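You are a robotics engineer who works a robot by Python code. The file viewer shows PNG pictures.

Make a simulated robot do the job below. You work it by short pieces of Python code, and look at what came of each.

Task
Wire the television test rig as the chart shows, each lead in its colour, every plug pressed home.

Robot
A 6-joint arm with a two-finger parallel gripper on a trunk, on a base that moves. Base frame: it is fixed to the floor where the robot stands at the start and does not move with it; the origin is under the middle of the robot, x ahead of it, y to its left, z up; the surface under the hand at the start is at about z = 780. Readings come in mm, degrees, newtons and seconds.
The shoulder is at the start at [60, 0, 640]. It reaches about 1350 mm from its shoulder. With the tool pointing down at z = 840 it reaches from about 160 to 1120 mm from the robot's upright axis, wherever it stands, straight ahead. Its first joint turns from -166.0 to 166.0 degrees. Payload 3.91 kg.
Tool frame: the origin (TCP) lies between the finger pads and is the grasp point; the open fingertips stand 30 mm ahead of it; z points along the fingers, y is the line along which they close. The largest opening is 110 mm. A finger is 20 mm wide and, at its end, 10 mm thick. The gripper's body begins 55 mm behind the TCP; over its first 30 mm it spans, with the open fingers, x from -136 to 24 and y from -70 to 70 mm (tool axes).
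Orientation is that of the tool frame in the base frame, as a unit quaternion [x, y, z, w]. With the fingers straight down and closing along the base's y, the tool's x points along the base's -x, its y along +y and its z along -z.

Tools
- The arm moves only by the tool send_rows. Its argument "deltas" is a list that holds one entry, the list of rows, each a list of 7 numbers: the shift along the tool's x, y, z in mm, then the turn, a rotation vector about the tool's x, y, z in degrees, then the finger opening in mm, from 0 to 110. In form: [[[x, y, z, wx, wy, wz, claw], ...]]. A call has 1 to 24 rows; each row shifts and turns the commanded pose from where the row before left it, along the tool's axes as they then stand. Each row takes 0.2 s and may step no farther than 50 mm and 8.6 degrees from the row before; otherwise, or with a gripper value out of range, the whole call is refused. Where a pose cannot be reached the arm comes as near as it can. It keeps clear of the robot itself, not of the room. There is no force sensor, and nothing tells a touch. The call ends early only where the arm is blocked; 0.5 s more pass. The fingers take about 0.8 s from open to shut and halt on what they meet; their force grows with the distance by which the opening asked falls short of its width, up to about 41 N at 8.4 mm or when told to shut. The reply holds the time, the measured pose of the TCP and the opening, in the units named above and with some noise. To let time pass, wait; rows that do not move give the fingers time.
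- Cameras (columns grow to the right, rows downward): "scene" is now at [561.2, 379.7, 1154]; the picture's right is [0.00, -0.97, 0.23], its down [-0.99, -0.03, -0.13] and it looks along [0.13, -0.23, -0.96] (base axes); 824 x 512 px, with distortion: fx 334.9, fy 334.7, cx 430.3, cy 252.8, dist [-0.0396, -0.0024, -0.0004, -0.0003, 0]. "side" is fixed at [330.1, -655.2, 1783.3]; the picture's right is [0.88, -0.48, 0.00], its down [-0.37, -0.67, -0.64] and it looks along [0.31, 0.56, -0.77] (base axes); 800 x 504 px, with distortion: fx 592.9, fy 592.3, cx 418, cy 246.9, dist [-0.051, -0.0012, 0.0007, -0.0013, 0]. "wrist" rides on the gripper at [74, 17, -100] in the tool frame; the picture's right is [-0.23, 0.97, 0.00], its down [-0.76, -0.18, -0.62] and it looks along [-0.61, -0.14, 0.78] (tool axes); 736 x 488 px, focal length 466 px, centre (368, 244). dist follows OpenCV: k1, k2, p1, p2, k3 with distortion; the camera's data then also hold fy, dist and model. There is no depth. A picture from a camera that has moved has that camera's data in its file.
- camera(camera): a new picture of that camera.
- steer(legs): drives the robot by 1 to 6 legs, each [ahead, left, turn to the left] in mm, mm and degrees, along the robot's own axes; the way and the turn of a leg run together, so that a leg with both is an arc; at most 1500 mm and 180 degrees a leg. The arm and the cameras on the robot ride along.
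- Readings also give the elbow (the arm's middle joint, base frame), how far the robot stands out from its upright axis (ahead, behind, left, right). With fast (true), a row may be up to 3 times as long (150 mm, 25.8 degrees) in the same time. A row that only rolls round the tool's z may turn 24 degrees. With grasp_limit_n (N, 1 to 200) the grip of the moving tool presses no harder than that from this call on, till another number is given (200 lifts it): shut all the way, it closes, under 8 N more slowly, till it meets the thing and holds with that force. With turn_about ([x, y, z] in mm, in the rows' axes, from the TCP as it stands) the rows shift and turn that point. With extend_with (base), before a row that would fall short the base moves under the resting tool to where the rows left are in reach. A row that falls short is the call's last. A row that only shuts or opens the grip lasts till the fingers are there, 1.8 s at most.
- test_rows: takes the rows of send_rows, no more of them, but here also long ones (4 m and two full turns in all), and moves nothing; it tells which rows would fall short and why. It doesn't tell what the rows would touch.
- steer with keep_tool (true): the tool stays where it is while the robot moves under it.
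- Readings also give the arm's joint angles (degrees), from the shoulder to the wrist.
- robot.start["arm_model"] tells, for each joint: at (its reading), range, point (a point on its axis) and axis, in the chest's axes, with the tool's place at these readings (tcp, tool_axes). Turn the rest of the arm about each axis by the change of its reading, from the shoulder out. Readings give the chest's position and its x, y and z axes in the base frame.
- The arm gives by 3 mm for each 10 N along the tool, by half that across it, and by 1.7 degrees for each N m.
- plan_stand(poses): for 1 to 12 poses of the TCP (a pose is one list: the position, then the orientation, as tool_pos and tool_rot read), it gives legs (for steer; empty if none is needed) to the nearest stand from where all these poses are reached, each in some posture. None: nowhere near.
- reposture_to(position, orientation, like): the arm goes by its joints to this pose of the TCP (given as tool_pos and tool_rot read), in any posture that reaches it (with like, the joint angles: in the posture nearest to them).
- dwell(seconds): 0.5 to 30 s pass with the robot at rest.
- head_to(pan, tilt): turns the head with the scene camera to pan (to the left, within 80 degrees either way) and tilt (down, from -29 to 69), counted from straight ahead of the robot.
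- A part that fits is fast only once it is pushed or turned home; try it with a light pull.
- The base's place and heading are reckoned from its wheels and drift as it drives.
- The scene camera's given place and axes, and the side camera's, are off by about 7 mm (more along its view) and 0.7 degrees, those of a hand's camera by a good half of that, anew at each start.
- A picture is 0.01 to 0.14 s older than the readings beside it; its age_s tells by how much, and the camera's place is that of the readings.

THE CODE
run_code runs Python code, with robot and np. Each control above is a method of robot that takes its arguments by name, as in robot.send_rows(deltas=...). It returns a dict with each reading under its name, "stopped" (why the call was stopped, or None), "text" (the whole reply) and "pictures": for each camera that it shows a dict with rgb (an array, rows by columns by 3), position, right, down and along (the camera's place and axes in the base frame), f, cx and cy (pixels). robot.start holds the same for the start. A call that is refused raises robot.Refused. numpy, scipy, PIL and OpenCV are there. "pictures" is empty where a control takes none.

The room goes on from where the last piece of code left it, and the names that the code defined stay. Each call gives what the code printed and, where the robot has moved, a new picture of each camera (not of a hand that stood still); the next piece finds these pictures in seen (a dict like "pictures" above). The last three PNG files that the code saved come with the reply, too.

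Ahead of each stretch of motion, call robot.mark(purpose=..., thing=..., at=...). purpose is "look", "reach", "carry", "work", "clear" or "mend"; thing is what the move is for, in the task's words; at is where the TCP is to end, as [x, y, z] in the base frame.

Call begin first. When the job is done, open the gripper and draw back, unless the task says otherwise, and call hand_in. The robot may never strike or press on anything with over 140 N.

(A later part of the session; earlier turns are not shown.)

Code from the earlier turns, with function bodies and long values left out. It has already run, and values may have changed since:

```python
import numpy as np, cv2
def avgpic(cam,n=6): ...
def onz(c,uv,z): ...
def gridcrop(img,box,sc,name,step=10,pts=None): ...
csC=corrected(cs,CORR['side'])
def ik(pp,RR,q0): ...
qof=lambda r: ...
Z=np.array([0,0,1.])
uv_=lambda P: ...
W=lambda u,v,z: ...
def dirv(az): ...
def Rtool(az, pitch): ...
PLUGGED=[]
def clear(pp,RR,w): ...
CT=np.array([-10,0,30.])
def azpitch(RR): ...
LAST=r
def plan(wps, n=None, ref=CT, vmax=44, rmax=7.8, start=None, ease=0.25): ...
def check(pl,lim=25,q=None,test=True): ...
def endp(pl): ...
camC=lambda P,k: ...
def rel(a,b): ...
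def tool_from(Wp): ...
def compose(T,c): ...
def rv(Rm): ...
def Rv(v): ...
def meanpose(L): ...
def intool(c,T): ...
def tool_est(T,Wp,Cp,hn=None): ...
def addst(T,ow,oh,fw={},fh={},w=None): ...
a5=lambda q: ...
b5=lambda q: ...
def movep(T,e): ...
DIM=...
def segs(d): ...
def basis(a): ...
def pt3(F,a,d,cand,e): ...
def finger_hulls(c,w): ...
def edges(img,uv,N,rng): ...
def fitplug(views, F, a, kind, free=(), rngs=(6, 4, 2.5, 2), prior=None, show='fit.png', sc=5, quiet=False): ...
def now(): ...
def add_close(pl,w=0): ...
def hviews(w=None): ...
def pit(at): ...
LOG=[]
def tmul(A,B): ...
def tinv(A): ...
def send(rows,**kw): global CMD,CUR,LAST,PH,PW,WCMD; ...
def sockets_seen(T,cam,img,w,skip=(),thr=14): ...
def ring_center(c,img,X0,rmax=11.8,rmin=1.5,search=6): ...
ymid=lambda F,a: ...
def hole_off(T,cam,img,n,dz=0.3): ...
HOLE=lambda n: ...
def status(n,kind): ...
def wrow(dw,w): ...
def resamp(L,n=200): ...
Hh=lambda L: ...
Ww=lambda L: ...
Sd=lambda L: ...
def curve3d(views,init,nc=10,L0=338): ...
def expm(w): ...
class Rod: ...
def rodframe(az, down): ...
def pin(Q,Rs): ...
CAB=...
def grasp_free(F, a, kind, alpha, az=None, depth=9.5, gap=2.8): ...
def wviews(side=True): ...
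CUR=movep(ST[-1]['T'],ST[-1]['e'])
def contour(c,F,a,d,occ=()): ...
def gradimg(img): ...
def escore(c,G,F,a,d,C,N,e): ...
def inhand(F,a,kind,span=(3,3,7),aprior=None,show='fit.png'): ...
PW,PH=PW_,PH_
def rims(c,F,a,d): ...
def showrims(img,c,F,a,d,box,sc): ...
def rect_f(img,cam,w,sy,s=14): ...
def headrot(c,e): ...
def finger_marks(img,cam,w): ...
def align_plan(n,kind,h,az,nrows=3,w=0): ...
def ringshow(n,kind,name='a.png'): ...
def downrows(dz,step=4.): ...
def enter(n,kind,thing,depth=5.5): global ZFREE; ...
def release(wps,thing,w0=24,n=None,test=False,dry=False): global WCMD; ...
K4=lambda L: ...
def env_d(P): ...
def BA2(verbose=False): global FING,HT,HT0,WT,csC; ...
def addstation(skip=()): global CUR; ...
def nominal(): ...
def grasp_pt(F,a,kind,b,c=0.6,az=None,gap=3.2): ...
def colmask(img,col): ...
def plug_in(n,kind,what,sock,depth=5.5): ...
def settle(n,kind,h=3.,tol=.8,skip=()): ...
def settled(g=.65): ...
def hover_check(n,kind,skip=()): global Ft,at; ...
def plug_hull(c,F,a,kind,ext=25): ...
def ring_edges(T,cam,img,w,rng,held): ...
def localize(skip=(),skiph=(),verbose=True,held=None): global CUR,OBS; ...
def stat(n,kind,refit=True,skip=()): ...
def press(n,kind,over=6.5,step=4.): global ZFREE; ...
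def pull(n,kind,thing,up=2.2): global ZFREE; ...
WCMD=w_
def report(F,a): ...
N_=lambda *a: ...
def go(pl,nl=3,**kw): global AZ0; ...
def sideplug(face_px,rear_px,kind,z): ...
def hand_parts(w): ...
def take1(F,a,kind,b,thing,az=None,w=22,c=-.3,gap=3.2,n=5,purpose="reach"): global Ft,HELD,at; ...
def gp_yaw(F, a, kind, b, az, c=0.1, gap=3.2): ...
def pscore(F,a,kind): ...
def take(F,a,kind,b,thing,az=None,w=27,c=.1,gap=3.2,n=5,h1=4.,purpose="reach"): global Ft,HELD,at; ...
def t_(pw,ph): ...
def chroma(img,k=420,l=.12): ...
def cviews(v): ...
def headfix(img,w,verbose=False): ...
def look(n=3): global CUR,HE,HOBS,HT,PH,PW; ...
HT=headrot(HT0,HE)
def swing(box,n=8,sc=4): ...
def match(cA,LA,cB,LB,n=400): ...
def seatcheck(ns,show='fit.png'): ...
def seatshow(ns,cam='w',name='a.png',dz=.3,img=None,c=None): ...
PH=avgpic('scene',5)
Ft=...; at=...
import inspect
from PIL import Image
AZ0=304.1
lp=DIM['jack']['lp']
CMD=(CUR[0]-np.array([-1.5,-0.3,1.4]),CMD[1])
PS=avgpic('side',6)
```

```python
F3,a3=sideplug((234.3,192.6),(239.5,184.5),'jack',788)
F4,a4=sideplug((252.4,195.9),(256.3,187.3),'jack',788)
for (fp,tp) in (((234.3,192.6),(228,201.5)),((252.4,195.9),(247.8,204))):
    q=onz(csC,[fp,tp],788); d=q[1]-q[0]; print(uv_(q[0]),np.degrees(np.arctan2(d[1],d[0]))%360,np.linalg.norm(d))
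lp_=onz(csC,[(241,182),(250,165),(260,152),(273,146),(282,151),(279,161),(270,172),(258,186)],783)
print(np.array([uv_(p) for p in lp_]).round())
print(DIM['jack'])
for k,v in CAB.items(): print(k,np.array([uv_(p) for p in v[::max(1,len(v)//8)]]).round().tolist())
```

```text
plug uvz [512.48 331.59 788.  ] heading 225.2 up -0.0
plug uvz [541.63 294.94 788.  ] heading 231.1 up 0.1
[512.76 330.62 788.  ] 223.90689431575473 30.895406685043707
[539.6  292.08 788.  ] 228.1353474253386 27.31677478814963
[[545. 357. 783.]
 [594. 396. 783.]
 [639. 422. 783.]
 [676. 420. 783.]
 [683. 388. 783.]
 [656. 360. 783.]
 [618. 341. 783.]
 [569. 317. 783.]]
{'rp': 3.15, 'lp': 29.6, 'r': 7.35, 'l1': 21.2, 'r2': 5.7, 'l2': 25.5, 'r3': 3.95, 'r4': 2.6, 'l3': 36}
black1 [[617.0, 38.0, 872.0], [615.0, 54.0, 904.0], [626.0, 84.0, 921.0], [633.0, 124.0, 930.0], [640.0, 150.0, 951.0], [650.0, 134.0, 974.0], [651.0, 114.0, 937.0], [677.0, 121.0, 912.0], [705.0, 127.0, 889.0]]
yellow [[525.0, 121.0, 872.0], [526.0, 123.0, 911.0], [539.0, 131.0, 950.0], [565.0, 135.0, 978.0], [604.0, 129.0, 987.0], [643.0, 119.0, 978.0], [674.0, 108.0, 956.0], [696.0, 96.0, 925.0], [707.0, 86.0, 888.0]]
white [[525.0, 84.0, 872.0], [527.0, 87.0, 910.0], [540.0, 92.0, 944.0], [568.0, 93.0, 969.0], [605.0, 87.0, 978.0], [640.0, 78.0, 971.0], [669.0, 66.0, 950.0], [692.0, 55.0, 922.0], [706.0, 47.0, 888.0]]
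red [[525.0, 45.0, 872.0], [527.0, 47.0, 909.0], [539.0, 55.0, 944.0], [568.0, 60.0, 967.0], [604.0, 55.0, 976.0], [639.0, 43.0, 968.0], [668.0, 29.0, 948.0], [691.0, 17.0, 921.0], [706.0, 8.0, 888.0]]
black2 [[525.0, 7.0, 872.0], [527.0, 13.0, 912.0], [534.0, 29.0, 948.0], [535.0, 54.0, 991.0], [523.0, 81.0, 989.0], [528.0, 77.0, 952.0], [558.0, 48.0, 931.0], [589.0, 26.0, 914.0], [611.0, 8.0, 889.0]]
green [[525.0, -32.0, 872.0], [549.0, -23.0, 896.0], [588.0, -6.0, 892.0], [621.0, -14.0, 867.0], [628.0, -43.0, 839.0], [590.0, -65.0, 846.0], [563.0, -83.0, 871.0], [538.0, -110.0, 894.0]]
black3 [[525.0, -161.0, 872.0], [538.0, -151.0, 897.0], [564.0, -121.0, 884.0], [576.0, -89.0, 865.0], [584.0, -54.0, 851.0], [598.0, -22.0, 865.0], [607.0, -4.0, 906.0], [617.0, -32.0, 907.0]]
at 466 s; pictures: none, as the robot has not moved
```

```python
def ftfor(al,depth=7,gap=2.4):
    t=np.radians(al); p_=np.array([np.sin(t),0,np.cos(t)]); n_=np.array([np.cos(t),0,-np.sin(t)])
    return CT+p_*(20*np.sin(t)+gap)+n_*depth,p_
print(ftfor(66),Ft,at)
CAB['blue1']=np.array([W(*p) for p in [(525,-200,872),(527,-198,900),(545,-180,915),(560,-160,900),(580,-140,895),(610,-125,905),(635,-127,900),(641,-129,872)]])
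for n in ('spR','amR'):
  for al in (55,62):
    F_,a_=ftfor(al)
    for az in (192,215,230,245,260,282):
        RR=Rtool(az,-al); pp=HOLE(n)-RR@F_; q,e=ik(pp,RR,qof(LAST)); o=clear(pp,RR,24)
        print(n,al,az,q.round(),[(k,round(float(v),1)) for k,v in sorted(o.items(),key=lambda kv:kv[1]) if v<22 and not(k[0].startswith('fing') and k[1] in('sr','amp'))][:4])
```

```text
(array([11.73,  0.  , 32.01]), array([0.91, 0.  , 0.41])) [11.68 -0.13 32.08] [0.92 0.   0.4 ]
spR 55 192 [ 16.  -9. 131.  75.  23. -91.] [(('body', 'cab_blue1'), 2.5), (('body', 'cab_black3'), 4.6), (('wcam', 'am'), 9.0), (('body', 'plug_amL'), 13.3)]
spR 55 215 [  23.   -4.  126.   70.   48. -104.] [(('body', 'plug_amL'), 4.4), (('body', 'cab_blue1'), 9.8), (('wcam', 'am'), 11.9)]
spR 55 230 [  25.    1.  121.   65.   61. -111.] [(('body', 'plug_amL'), 21.6)]
spR 55 245 [  26.    5.  116.   59.   73. -117.] []
spR 55 260 [  25.   10.  111.   53.   84. -123.] []
spR 55 282 [  22.   15.  103.   43.   98. -133.] []
spR 62 192 [  17.   -9.  134.   98.   25. -113.] [(('wcam', 'am'), -6.2), (('body', 'plug_amP'), 0.8), (('body', 'plug_amL'), 0.8), (('body', 'cab_black3'), 1.9)]
spR 62 215 [  24.   -3.  128.   81.   50. -114.] [(('wcam', 'am'), -3.6), (('body', 'plug_amL'), 1.0), (('body', 'cab_blue1'), 8.4)]
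spR 62 230 [  26.    1.  123.   73.   64. -117.] [(('body', 'plug_amL'), 21.1)]
spR 62 245 [  27.    6.  118.   65.   76. -121.] []
spR 62 260 [  26.   11.  112.   58.   87. -126.] [(('wcam', 'screw'), 13.5)]
spR 62 282 [  23.   17.  103.   47.  102. -134.] [(('wcam', 'screw'), 10.7)]
amR 55 192 [ 27. -18. 138.  71.  33. -93.] [(('finger', 'am'), 2.3), (('finger', 'plug_amL'), 6.3), (('finger', 'cab_blue1'), 16.7)]
amR 55 215 [  34.  -11.  133.   67.   56. -108.] [(('finger', 'am'), 2.3), (('finger', 'plug_amL'), 7.3)]
amR 55 230 [  35.   -6.  129.   61.   69. -115.] [(('finger', 'am'), 2.3), (('finger', 'plug_amL'), 8.8)]
amR 55 245 [  35.   -2.  124.   55.   79. -122.] [(('finger', 'am'), 2.3), (('finger', 'plug_amL'), 13.3)]
amR 55 260 [  34.    3.  119.   49.   89. -129.] [(('finger', 'am'), 2.3), (('finger', 'plug_amL'), 18.9)]
amR 55 282 [  30.    8.  112.   38.  100. -139.] [(('finger', 'am'), 2.3)]
amR 62 192 [  29.  -18.  141.   87.   35. -109.] [(('finger', 'am'), 2.3), (('finger', 'plug_amL'), 7.8), (('finger', 'cab_blue1'), 18.1)]
amR 62 215 [  36.  -11.  135.   75.   60. -116.] [(('finger', 'am'), 2.3), (('finger', 'plug_amL'), 7.3), (('finger', 'cab_blue1'), 21.3)]
amR 62 230 [  37.   -5.  130.   68.   72. -121.] [(('finger', 'am'), 2.3), (('finger', 'plug_amL'), 8.8)]
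amR 62 245 [  37.   -0.  125.   61.   83. -126.] [(('finger', 'am'), 2.3), (('finger', 'plug_amL'), 13.3)]
amR 62 260 [  35.    4.  120.   53.   92. -131.] [(('finger', 'am'), 2.3), (('finger', 'plug_amL'), 18.9)]
amR 62 282 [  31.   10.  113.   42.  104. -140.] [(('finger', 'am'), 2.3), (('wcam', 'screw'), 10.7)]
at 466 s; pictures: none, as the robot has not moved
```

```python
P0=CUR[0]+CUR[1]@CT; az,pt=azpitch(CUR[1]); az%=360; print(az,pt,uv_(P0))
pl=release([(P0+dirv(az)*42+30*Z,az-1,pt+2,26),(W(622,-192,925),272,-55,28),(W(590,-175,985),258,-42,30)],"",n=8,dry=True,w0=23)
C,azg,Ft0,at0=grasp_pt(F3,a3,'jack',35,c=0.3,gap=2.3,az=225.2); azg=225.2
w_=WCMD; WCMD=30; A_=AZ0; AZ0=258
pl2=plan([(W(490,-20,1050),222,-10,30),(W(450,170,1025),206,12,32),(W(490,315,910),220,30,32),(C+Z*43,azg,35,32)],n=22,start=pl['poses'][-1][:2]); check(pl2,q=pl['q'],test=False,lim=40)
WCMD=w_; AZ0=A_
```

```text
281.72314469142475 -66.01218430060884 [ 640.48 -123.66  856.56]
rows 9 max step 36.6 6.8 qmin [  17.   -3.  105.   41.   86. -132.] qmax [  23.   14.  110.   54.  101. -106.] dq [2. 4. 2. 2. 4. 6.] OK
  near: {('finger', 'sl'): (np.float64(2.3), 0), ('finger', 'plug_spL'): (np.float64(2.9), 0), ('finger', 'cab_blue1'): (np.float64(13.2), 1), ('wcam', 'sr'): (np.float64(13.6), 0), ('finger', 'sr'): (np.float64(22.5), 0), ('body', 'sr'): (np.float64(24.0), 0)}
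rows 22 max step 46.3 8.2 qmin [ -49.  -20.   99.   -0.   78. -105.] qmax [ 22.  15. 109.  41. 104.  12.] dq [ 8.  4.  2.  7.  4. 14.] OK
  near: {}
at 466 s; pictures: none, as the robot has not moved
```

```python
robot.mark(purpose="clear",thing="blue lead's plug in the left speaker's socket",at=endp(pl)); HELD=None; go(pl)
localize(); PS=avgpic('side',3)
V1=[(compose(CUR,WT),PW['rgb']),(compose(CUR,HT),PH['rgb']),(csC,PS['rgb'])]
seatshow(['spL','amL'],cam='h')
```

```text
t 468.5 pos [ 607.    -72.94 1003.25] err [-0.87  1.25  2.65] vs cmd [-1.61  1.33  3.03] rot err [-0.42 -0.16 -0.18] w 29.7 q [  21.8   -3.5  106.3   41.1   86.4 -105.9]
loc [ 0.07 -0.32 -0.66  0.31  0.07  0.15] pts [263] med px 0.09 inl 0.98 bias [0.13] ['amI', 'amL', 'amP', 'amR', 'pgR', 's12', 's19', 's5', 'spL', 'spR', 'tvP', 'tvS']
at 469 s; pictures: scene, wrist, side, a.png
```

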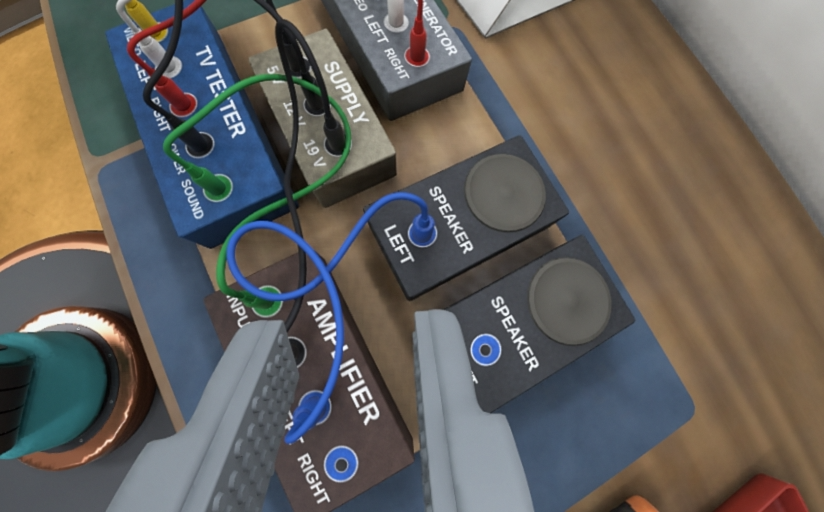

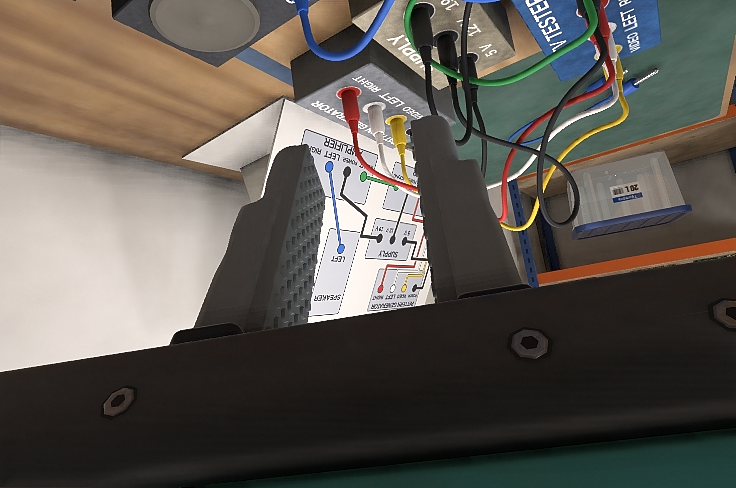

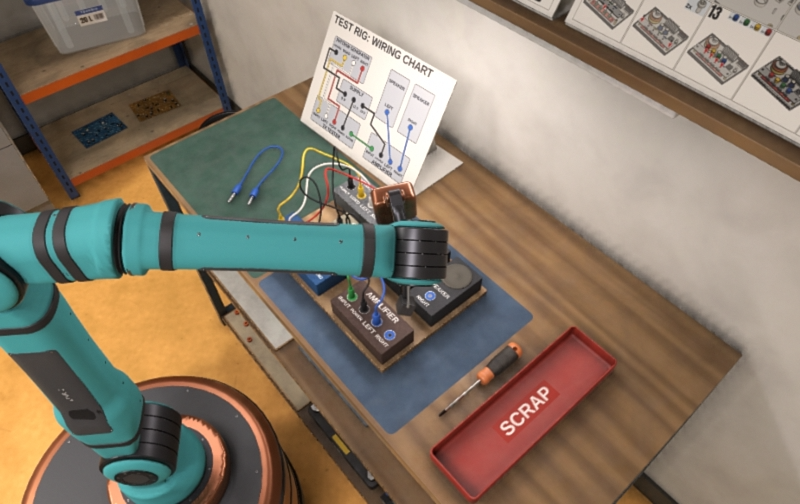

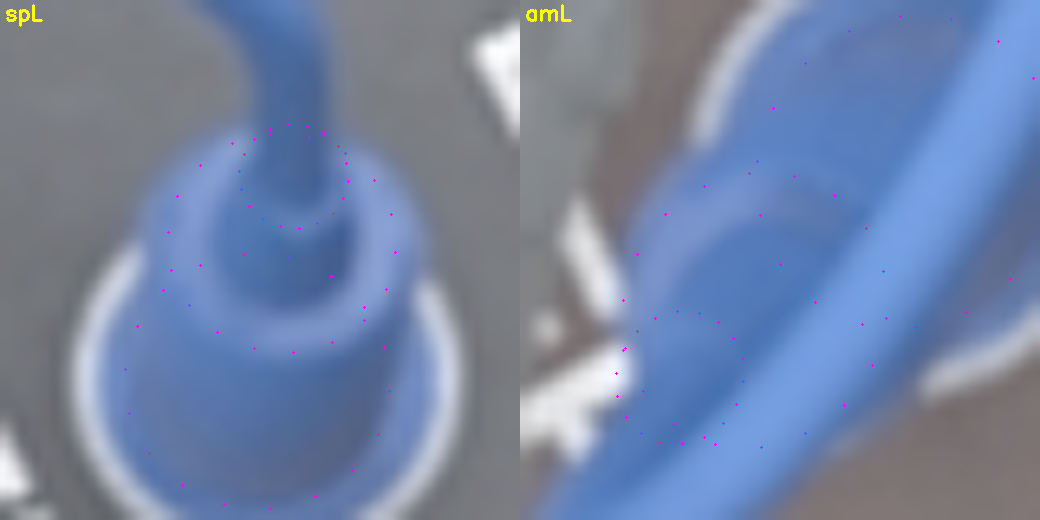

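```python
pl2=plan([(W(490,-20,1050),222,-10,30),(W(450,170,1025),206,12,32),(W(490,315,910),220,30,32),(C+Z*43,azg,35,32)],n=22,start=nominal()); check(pl2,test=True,lim=40)
robot.mark(purpose="reach",thing="first plug of the second blue lead",at=endp(pl2)); go(pl2)
F,a,_=fitplug(cviews(wviews()),F3,a3,'jack',rngs=(12,9,6,4,2.5,2),prior=lambda F,a:[a[2]/.03]); report(F,a); print(pscore(F,a,'jack'))
```

```text
rows 22 max step 46.4 8.2 qmin [ -49.  -20.   99.   -0.   78. -105.] qmax [ 22.  15. 109.  41. 104.  12.] dq [ 8.  4.  2.  7.  4. 14.] OK
  near: {}
  test: every row is in reach
t 474.2 pos [454.06 454.93 852.57] err [ 3.08  3.51 -1.69] vs cmd [ 1.48  2.71 -0.29] rot err [-0.55  0.01 -0.16] w 31.5 q [-48.6  14.9  98.9   1.7 101.4   3.5]
fit F [430.57 430.6  787.95] axis [-0.7  -0.72  0.01] n [152, 163] med res px 0.4 {}
plug uvz [511.35 330.64 787.95] heading 225.8 up 0.4
1.6475629919735588
at 474 s; pictures: scene, wrist, side, fit.png
```

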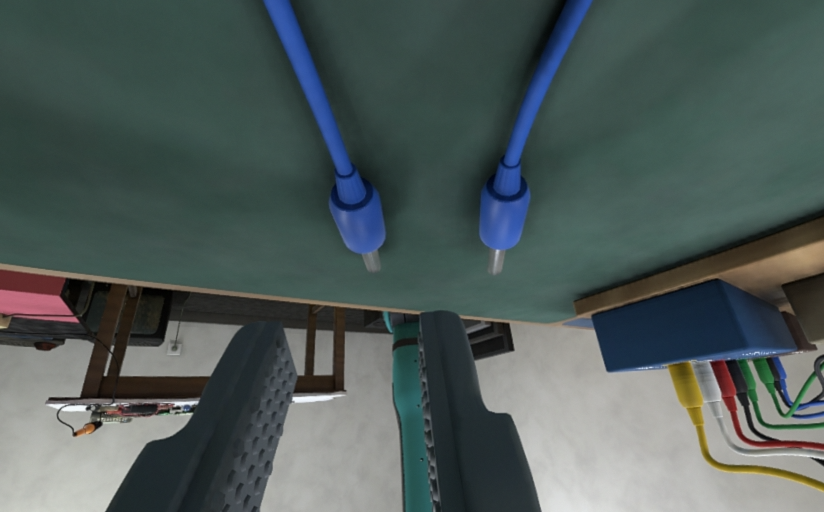

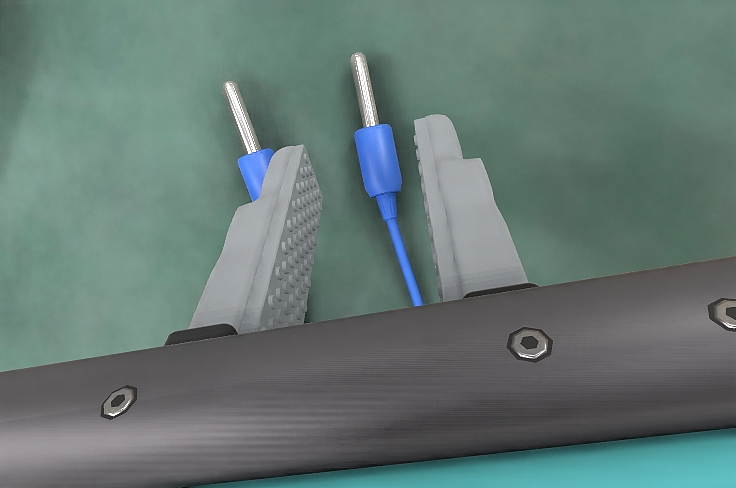

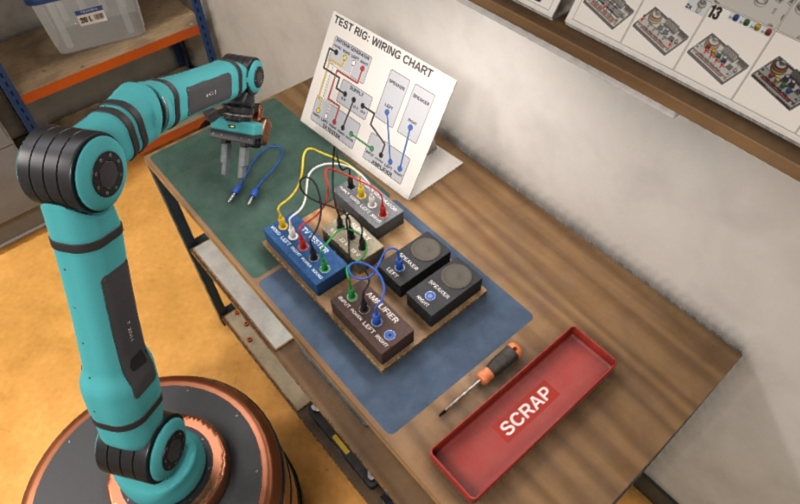

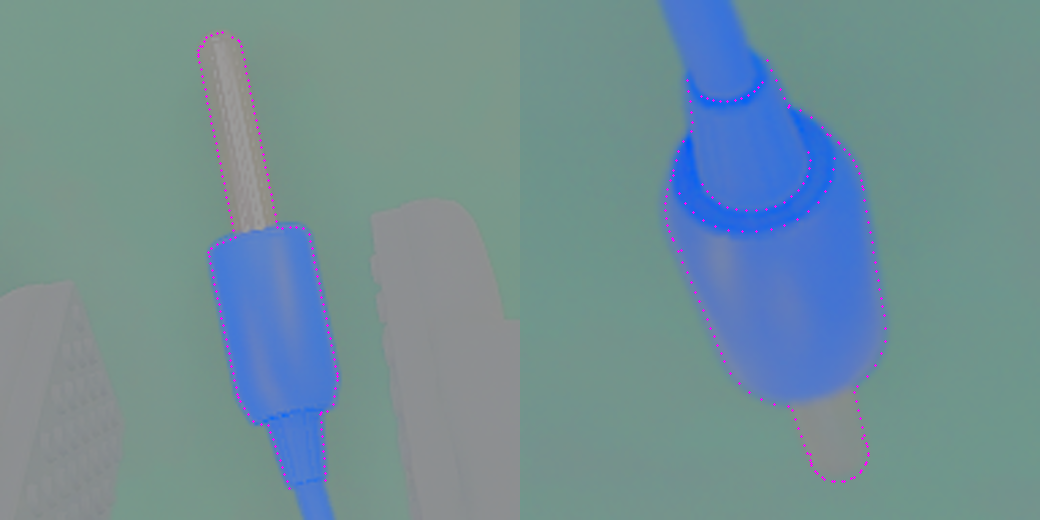

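```python
C,az_,Ft0,at0=grasp_pt(F,a,'jack',35,c=-0.2,gap=2.3)
pl=plan([(C+Z*4,az_,35,27)],n=5,start=settled(.3)); check(pl,test=False,lim=12)
robot.mark(purpose="reach",thing="first plug of the second blue lead",at=[float(v) for v in pl['poses'][-1][0]-Z*4]); go(pl,2)
F2,a2,_=fitplug(cviews(wviews()),F,a,'jack',rngs=(10,7,4,2.5,2),prior=lambda F_,a_:(a_-a)/.01); report(F2,a2); print(F2-F,pscore(F2,a2,'jack'))
C,az_,Ft0,at0=grasp_pt(F2,a2,'jack',35,c=-0.2,gap=2.3); d=C-(CUR[0]+CUR[1]@CT); print('last step',d,'C',C)
```

```text
rows 5 max step 10.2 0.3 qmin [-49.  15.  99.   2.  97.   3.] qmax [-49.  16. 102.   2. 101.   3.] dq [0. 0. 1. 0. 1. 0.] OK
  near: {('finger', 'table'): (np.float64(4.3), 4)}
t 475.9 pos [451.02 451.05 813.96] err [ 1.15  0.58 -0.67] vs cmd [ 1.69  1.88 -0.43] rot err [ 0.15 -0.17 -0.24] w 26.6 q [-48.6  15.5 102.2   1.7  96.9   2.7]
fit F [430.73 430.53 786.76] axis [-0.69 -0.72 -0.01] n [189, 184] med res px 0.53 {}
plug uvz [511.49 330.54 786.76] heading 226.0 up -0.4
[ 0.16 -0.07 -1.2 ] 1.593627226255825
last step [-1.09 -0.72 -4.31] C [443.71 443.96 779.3 ]
at 476 s; pictures: scene, wrist, side, fit.png
```

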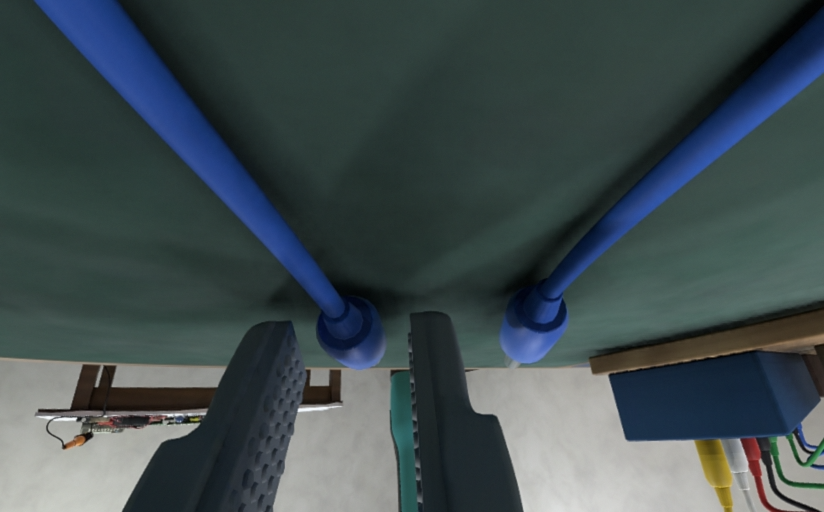

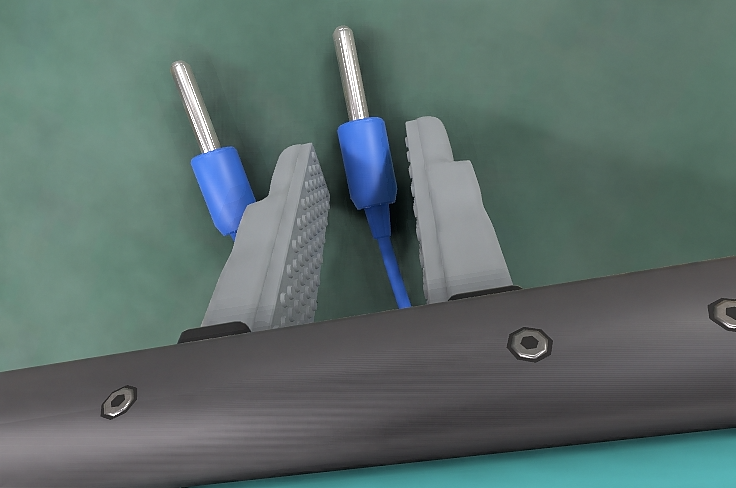

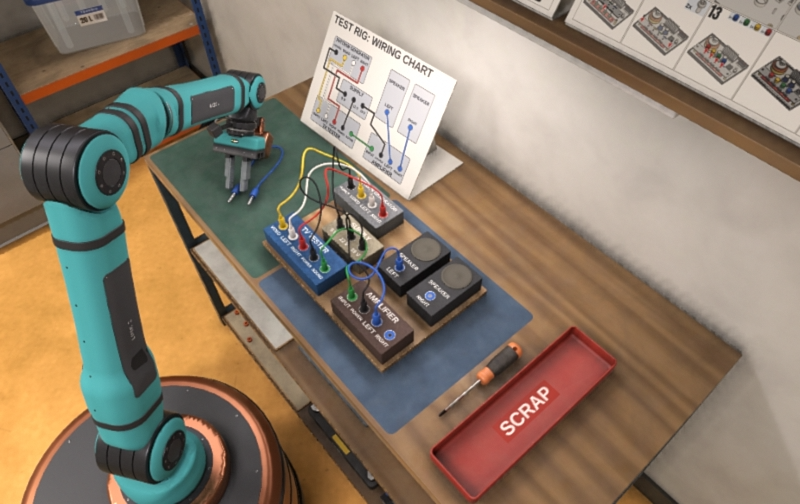

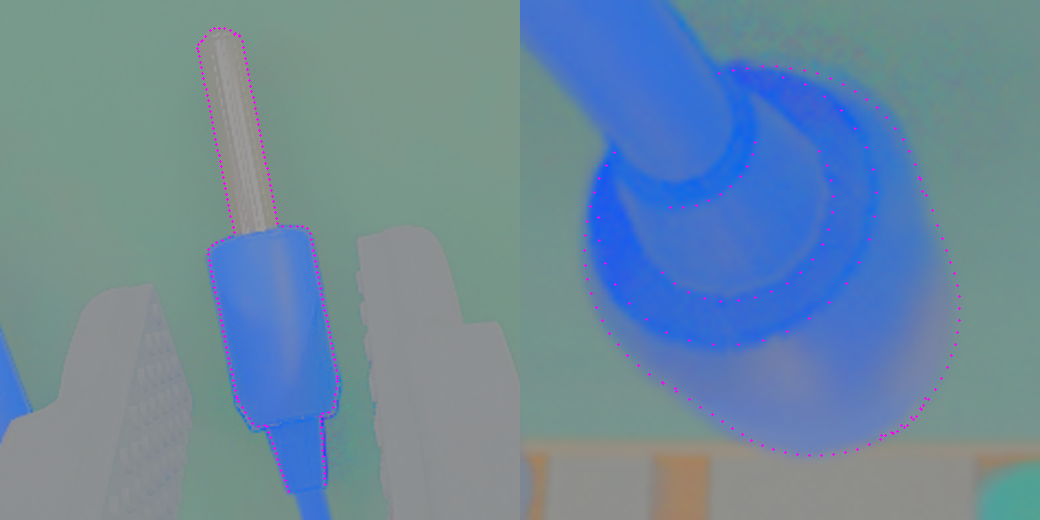

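```python
send([wrow(d+np.array([0,0,-.2]),27),[0,0,0,0,0,0,0]]); look(); print('w',LAST['width'])
HELD='jack'
Ft,at=inhand(Ft0,at0,'jack',span=(3.5,3,6)); n_=np.array([at[2],0,-at[0]]); print('corner gap',round((Ft-np.array([10,0,30]))@at,1),'depth',round((Ft-CT)@n_,1))
```

```text
w 12.5
grid [ 8.53  0.   36.54] 55.5 1.53 refined [ 8.47 -0.19 36.66] 55.0 yaw -0.2
corner gap 2.6 depth 5.1
at 477 s; pictures: scene, wrist, side, fit.png
```

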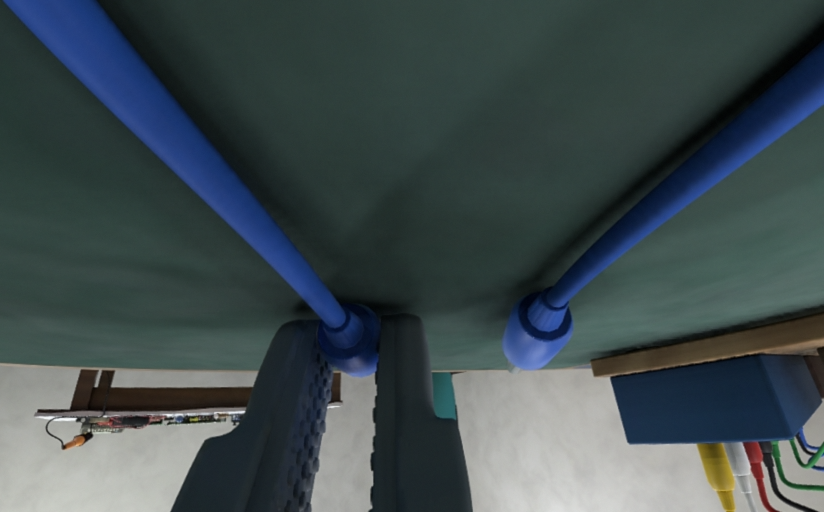

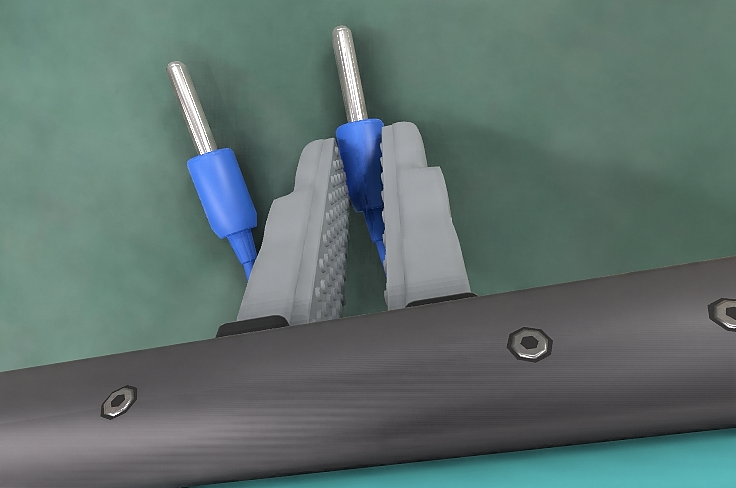

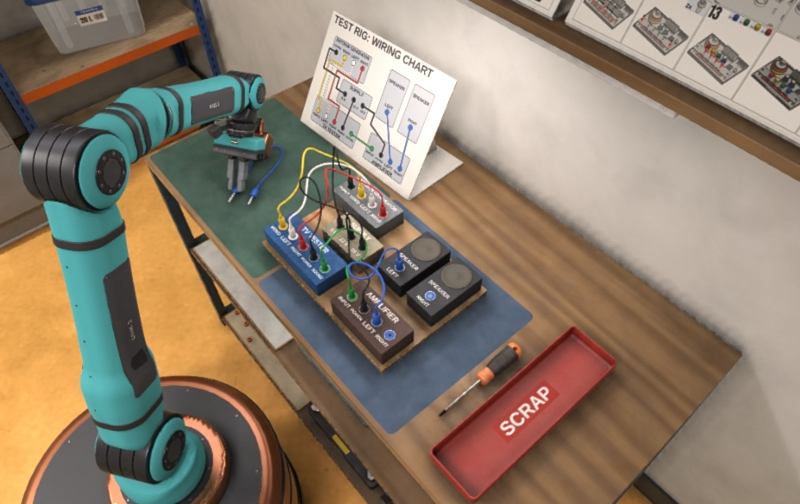

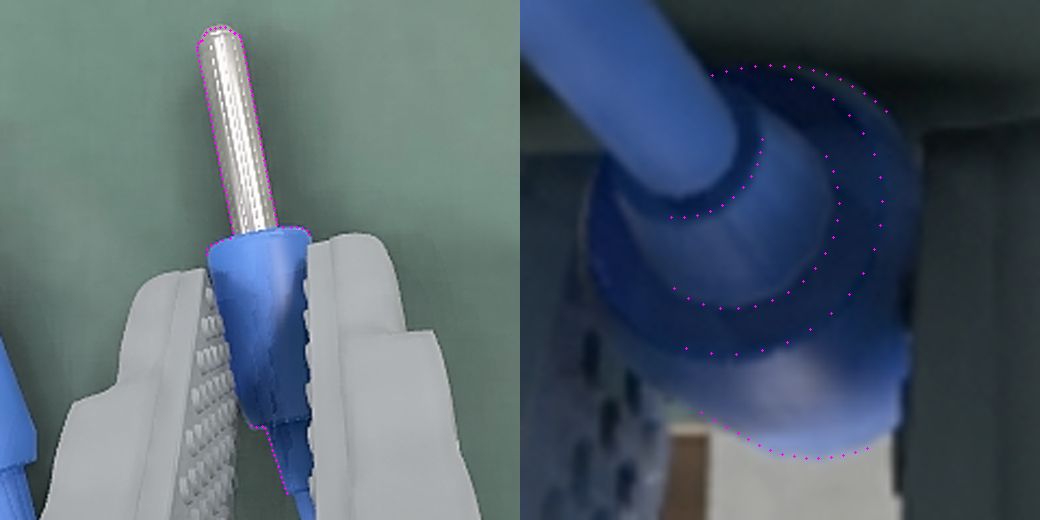

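```python
for l in LOG[-3:]: print('cmd',l[1][0],'est',l[2][0],'read',l[3][0],'corner',l[2][0]+l[2][1]@CT)
print(CUR[0]+CUR[1]@Ft)
# history of grasps on the mat: commanded vs estimated height when the corner was near the table
for i,l in enumerate(LOG):
    c=l[2][0]+l[2][1]@CT
    if c[2]<786 and i>len(LOG)-60: print(i,uv_(c).round(1),'cmd corner z',round((l[1][0]+l[1][1]@CT)[2],1),'pitch',round(azpitch(l[2][1])[1],1))
```

```text
cmd [452.59 452.22 852.87] est [454.06 454.93 852.57] read [454.3 453.9 853. ] corner [447.69 448.26 822.33]
cmd [449.33 449.17 814.38] est [451.02 451.05 813.96] read [450.8 450.3 814. ] corner [444.8  444.68 783.61]
cmd [448.24 448.47 809.87] est [449.93 450.4  812.14] read [449.6 450.4 811.9] corner [443.69 443.96 781.81]
[430.56 430.29 786.93]
120 [ 731.  -625.6  784.2] cmd corner z 784.2 pitch 34.9
121 [ 730.8 -625.2  781.2] cmd corner z 779.6 pitch 34.9
142 [500.4 375.3 785.8] cmd corner z 782.6 pitch 35.8
143 [501.1 376.  782. ] cmd corner z 777.8 pitch 35.9
146 [502.1 379.2 782.8] cmd corner z 779.1 pitch 35.0
147 [498.5 378.3 780.2] cmd corner z 775.9 pitch 35.0
171 [528.2 341.4 783.6] cmd corner z 784.0 pitch 34.8
172 [527.  341.  781.8] cmd corner z 779.5 pitch 34.9
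at 477 s; pictures: none, as the robot has not moved
```

```python
robot.mark(purpose="mend",thing="deeper grip on the second blue lead's plug",at=[float(v) for v in CUR[0]-2*Z])
send([[0,0,0,0,0,0,19],wrow([-.1,-.1,-3.6],19),[0,0,0,0,0,0,0]]); look(); print('w',LAST['width'],'corner',CUR[0]+CUR[1]@CT)
Ft,at=inhand(Ft+np.array([at[2],0,-at[0]])*1.8,at,'jack',span=(3.5,3,6)); n_=np.array([at[2],0,-at[0]]); print('corner gap',round((Ft-np.array([10,0,30]))@at,1),'depth',round((Ft-CT)@n_,1))
```

```text
w 12.5 corner [442.76 443.94 780.12]
grid [ 8.99 -0.18 34.6 ] 54.5 1.51 refined [ 9.12 -0.09 34.3 ] 55.0 yaw 0.2
corner gap 1.7 depth 7.4
at 478 s; pictures: scene, wrist, side, fit.png
```

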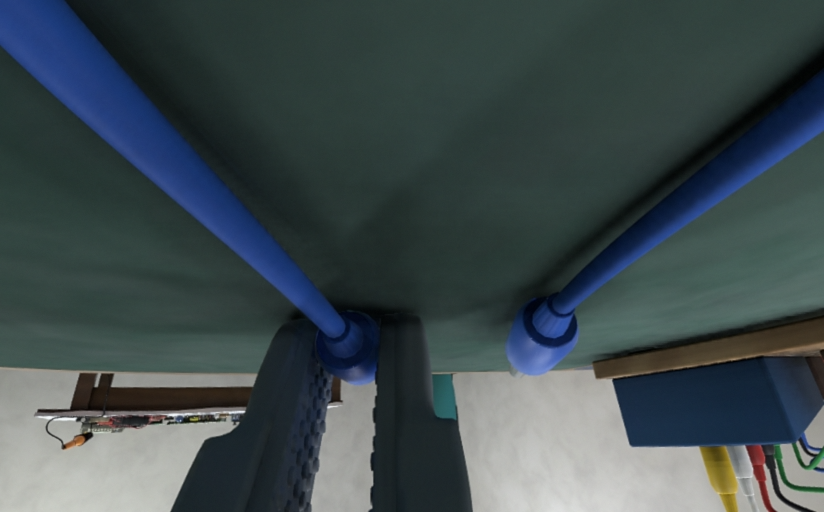

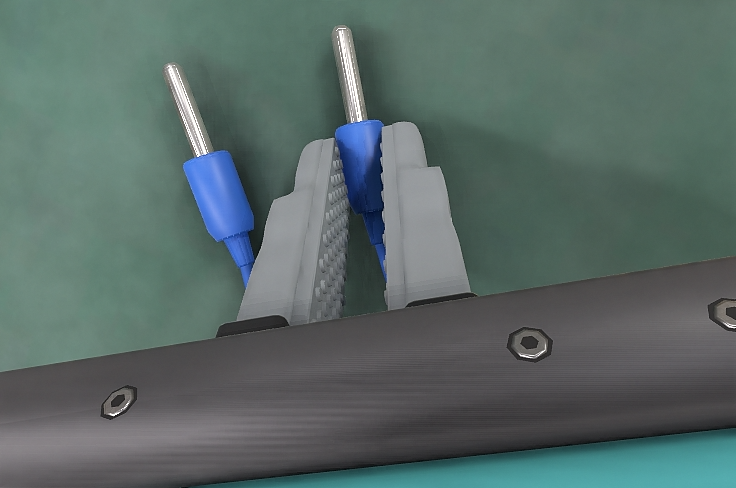

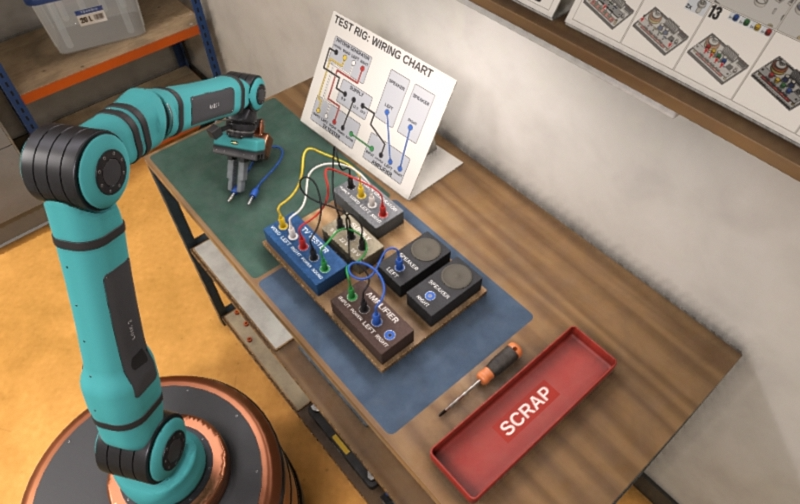

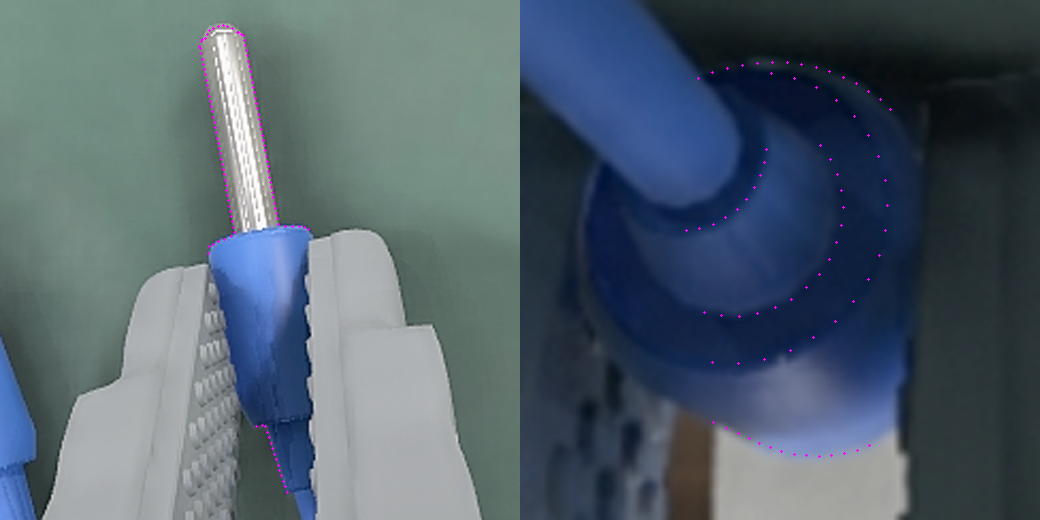

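```python
Fw=CUR[0]+CUR[1]@Ft; print(uv_(Fw),pit(at))
PIT=pit(at)
wl=[(Fw+Z*40,226,33,0),(W(520,320,920),222,5,0),(W(505,285,1050),212,-30,0),(W(480,262,1140),203,-48,0),(W(440,235,1190),198,-52,0)]
plA=plan(wl,ref=Ft,n=20,start=nominal()); check(plA,test=False,lim=40)
A_=AZ0; AZ0=198
plB=plan([(W(388,100,1195),196,-52,0),(W(385,-140,1195),196,-52,0),(W(440,-290,1190),200,-53,0),(W(590,-345,1175),205,-54,0)],ref=Ft,n=24,start=plA['poses'][-1][:2]); check(plB,q=plA['q'],test=False,lim=40)
plC=plan([(W(700,-352,1150),206,PIT,0),(W(772,-350,1128),207,PIT,0)],ref=Ft,n=9,start=plB['poses'][-1][:2]); check(plC,q=plB['q'],test=False,lim=40)
H=HOLE('spR')
plD=plan([(W(777,-343,1092),207,PIT,0),(W(792,-290,1040),208,PIT,0),(W(795,-235,990),212,PIT,0),(W(765,-197,955),222,PIT,0),(W(700,-203,925),238,PIT,0),(H+Z*(lp+25),249,PIT,0),(H+Z*(lp+8),250,PIT,0)],ref=Ft,n=20,start=plC['poses'][-1][:2]); check(plD,q=plC['q'],test=False,lim=40)
AZ0=A_
```

```text
[511.   331.05 787.56] -55.042021107384926
rows 20 max step 35.2 7.0 qmin [-61. -26.  99. -37.  56.   2.] qmax [-48.  16. 107.   2.  99.  48.] dq [3. 3. 1. 7. 5. 7.] OK
  near: {('finger', 'table'): (np.float64(2.1), 0), ('head', 'table'): (np.float64(14.2), 0)}
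IK err 9 39.059819518042296
IK err 10 78.10209177287156
rows 24 max step 39.1 1.5 qmin [-61. -42.  93. -37.  59. -68.] qmax [ 45.  -8. 111.  49.  76.  48.] dq [41.  4.  2. 34. 10. 42.] OK
  near: {}
rows 9 max step 27.5 0.4 qmin [ 24.  -7.  84.  48.  59. -67.] qmax [ 34.   6.  93.  49.  69. -65.] dq [2. 2. 1. 0. 2. 0.] OK
  near: {}
rows 20 max step 28.3 5.0 qmin [  14.    3.   84.   48.   47. -116.] qmax [ 26.   6. 112.  60.  79. -65.] dq [2. 1. 2. 2. 5. 5.] OK
  near: {('finger', 'sr'): (np.float64(38.8), 19)}
at 478 s; pictures: none, as the robot has not moved
```

```python
for i,l in enumerate(LOG[146:166],146):
    c=l[2][0]+l[2][1]@CT; a_,p_=azpitch(l[2][1]); print(i,uv_(c).round(),round(a_%360),round(p_),l[0].round())
```

```text
146 [502. 379. 783.] 196 35 [-47.  14. 104.  17.  92.  27.]
147 [499. 378. 780.] 196 35 [-48.  14. 105.  17.  92.  27.]
148 [497. 376. 808.] 196 35 [-48.  13. 103.  17.  95.  28.]
149 [ 606.  410. 1202.] 188 -33 [-59.   2.  75. -25.  81.  50.]
150 [ 400. -149. 1214.] 192 -38 [ 24. -31. 102.  22.  78. -35.]
151 [ 692. -235. 1195.] 192 -58 [ 15. -10.  97.  34.  44. -41.]
152 [ 532. -200.  893.] 192 -58 [ 23. -23. 138.  70.  31. -87.]
153 [ 531. -200.  888.] 192 -58 [ 23. -23. 139.  71.  31. -88.]
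154 [ 531. -204.  887.] 192 -58 [ 23. -22. 139.  71.  31. -89.]
155 [ 531. -203.  878.] 192 -58 [ 23. -22. 140.  73.  31. -91.]
156 [ 531. -203.  855.] 192 -59 [ 24. -21. 142.  80.  30. -98.]
157 [ 532. -203.  855.] 192 -57 [ 23. -21. 141.  76.  30. -95.]
158 [ 483. -246.  932.] 208 -39 [ 33. -19. 125.  39.  60. -77.]
159 [ 645. -214.  877.] 342 25 [   5.   -5.  114.   -8.   46. -163.]
160 [ 648. -213.  840.] 343 25 [   5.   -3.  117.   -8.   42. -163.]
161 [ 650. -216.  835.] 343 25 [   5.   -3.  117.   -7.   42. -164.]
162 [ 650. -215.  863.] 343 25 [   5.   -4.  115.   -6.   45. -164.]
163 [ 650. -173. 1022.] 304 -45 [  14.   13.   84.   32.  115. -133.]
164 [ 641. -126.  895.] 282 -66 [  18.   12.  108.   54.  101. -130.]
165 [ 642. -123.  890.] 282 -66 [  17.   12.  108.   54.  100. -130.]
at 478 s; pictures: none, as the robot has not moved
```

```python
wl=[(Fw+Z*40,226,33,0),(W(520,320,920),220,10,0),(W(500,285,1050),210,-18,0),(W(475,262,1140),202,-30,0),(W(435,235,1190),196,-33,0)]
plA=plan(wl,ref=Ft,n=19,start=nominal()); check(plA,test=True,lim=40)
A_=AZ0; AZ0=196
wB=[(W(388,110,1195),193,-32,0),(W(385,-30,1195),192,-32,0),(W(392,-160,1195),194,-36,0),(W(450,-290,1190),199,-44,0),(W(590,-345,1175),205,-52,0)]
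plB=plan(wB,ref=Ft,n=24,start=plA['poses'][-1][:2]); check(plB,q=plA['q'],test=False,lim=40)
AZ0=A_
```

```text
rows 19 max step 36.1 6.4 qmin [-56. -21.  96. -21.  72.   2.] qmax [-47.  16. 102.   2.  99.  39.] dq [1. 3. 1. 4. 4. 5.] OK
  near: {('finger', 'table'): (np.float64(1.9), 0), ('head', 'table'): (np.float64(13.9), 0)}
  test: every row is in reach
rows 24 max step 38.4 3.1 qmin [-55. -33.  92. -21.  70. -66.] qmax [ 40.  -7. 102.  46.  81.  39.] dq [11.  3.  1.  6.  2. 10.] OK
  near: {}
at 478 s; pictures: scene, wrist, side
```

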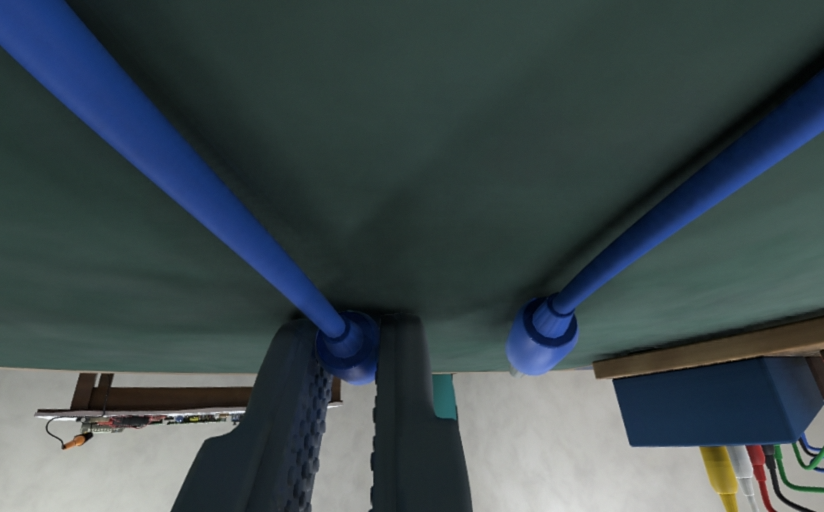

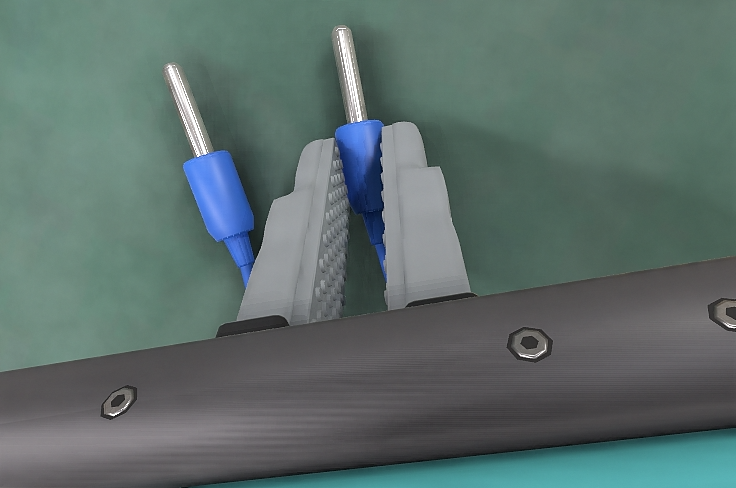

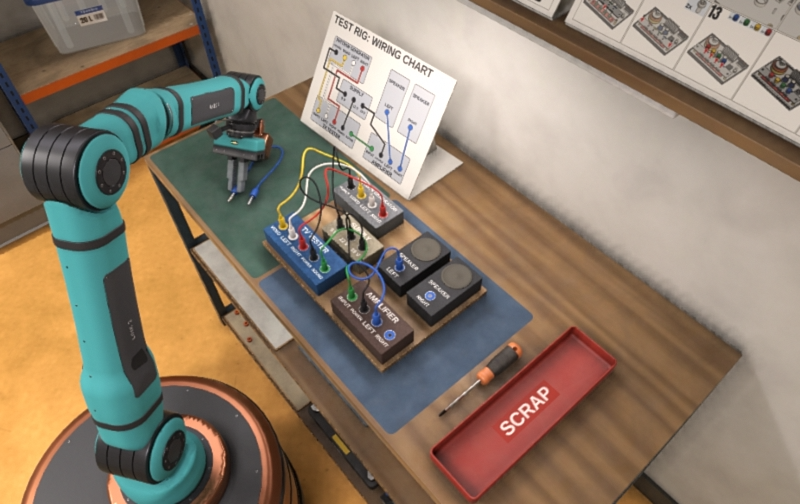

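```python
robot.mark(purpose="carry",thing="second blue lead to the right speaker's socket",at=endp(plA))
send(plA['rows'][:4]); print('w',LAST['width'])
if LAST['width']>9:
    go(dict(rows=plA['rows'][4:],poses=plA['poses'][4:],az=plA['az']))
    swing((150,60,330,240),n=8,sc=2)
else: look()
```

```text
w 12.5
t 483.6 pos [ 366.75  323.3  1224.96] err [1.38 5.2  1.22] vs cmd [-0.22  4.4   2.62] rot err [-0.26  0.19 -0.38] w 12.5 q [-56.1 -20.3  95.4 -21.1  79.6  39.5]
at 489 s; pictures: scene, wrist, side, a.png
```

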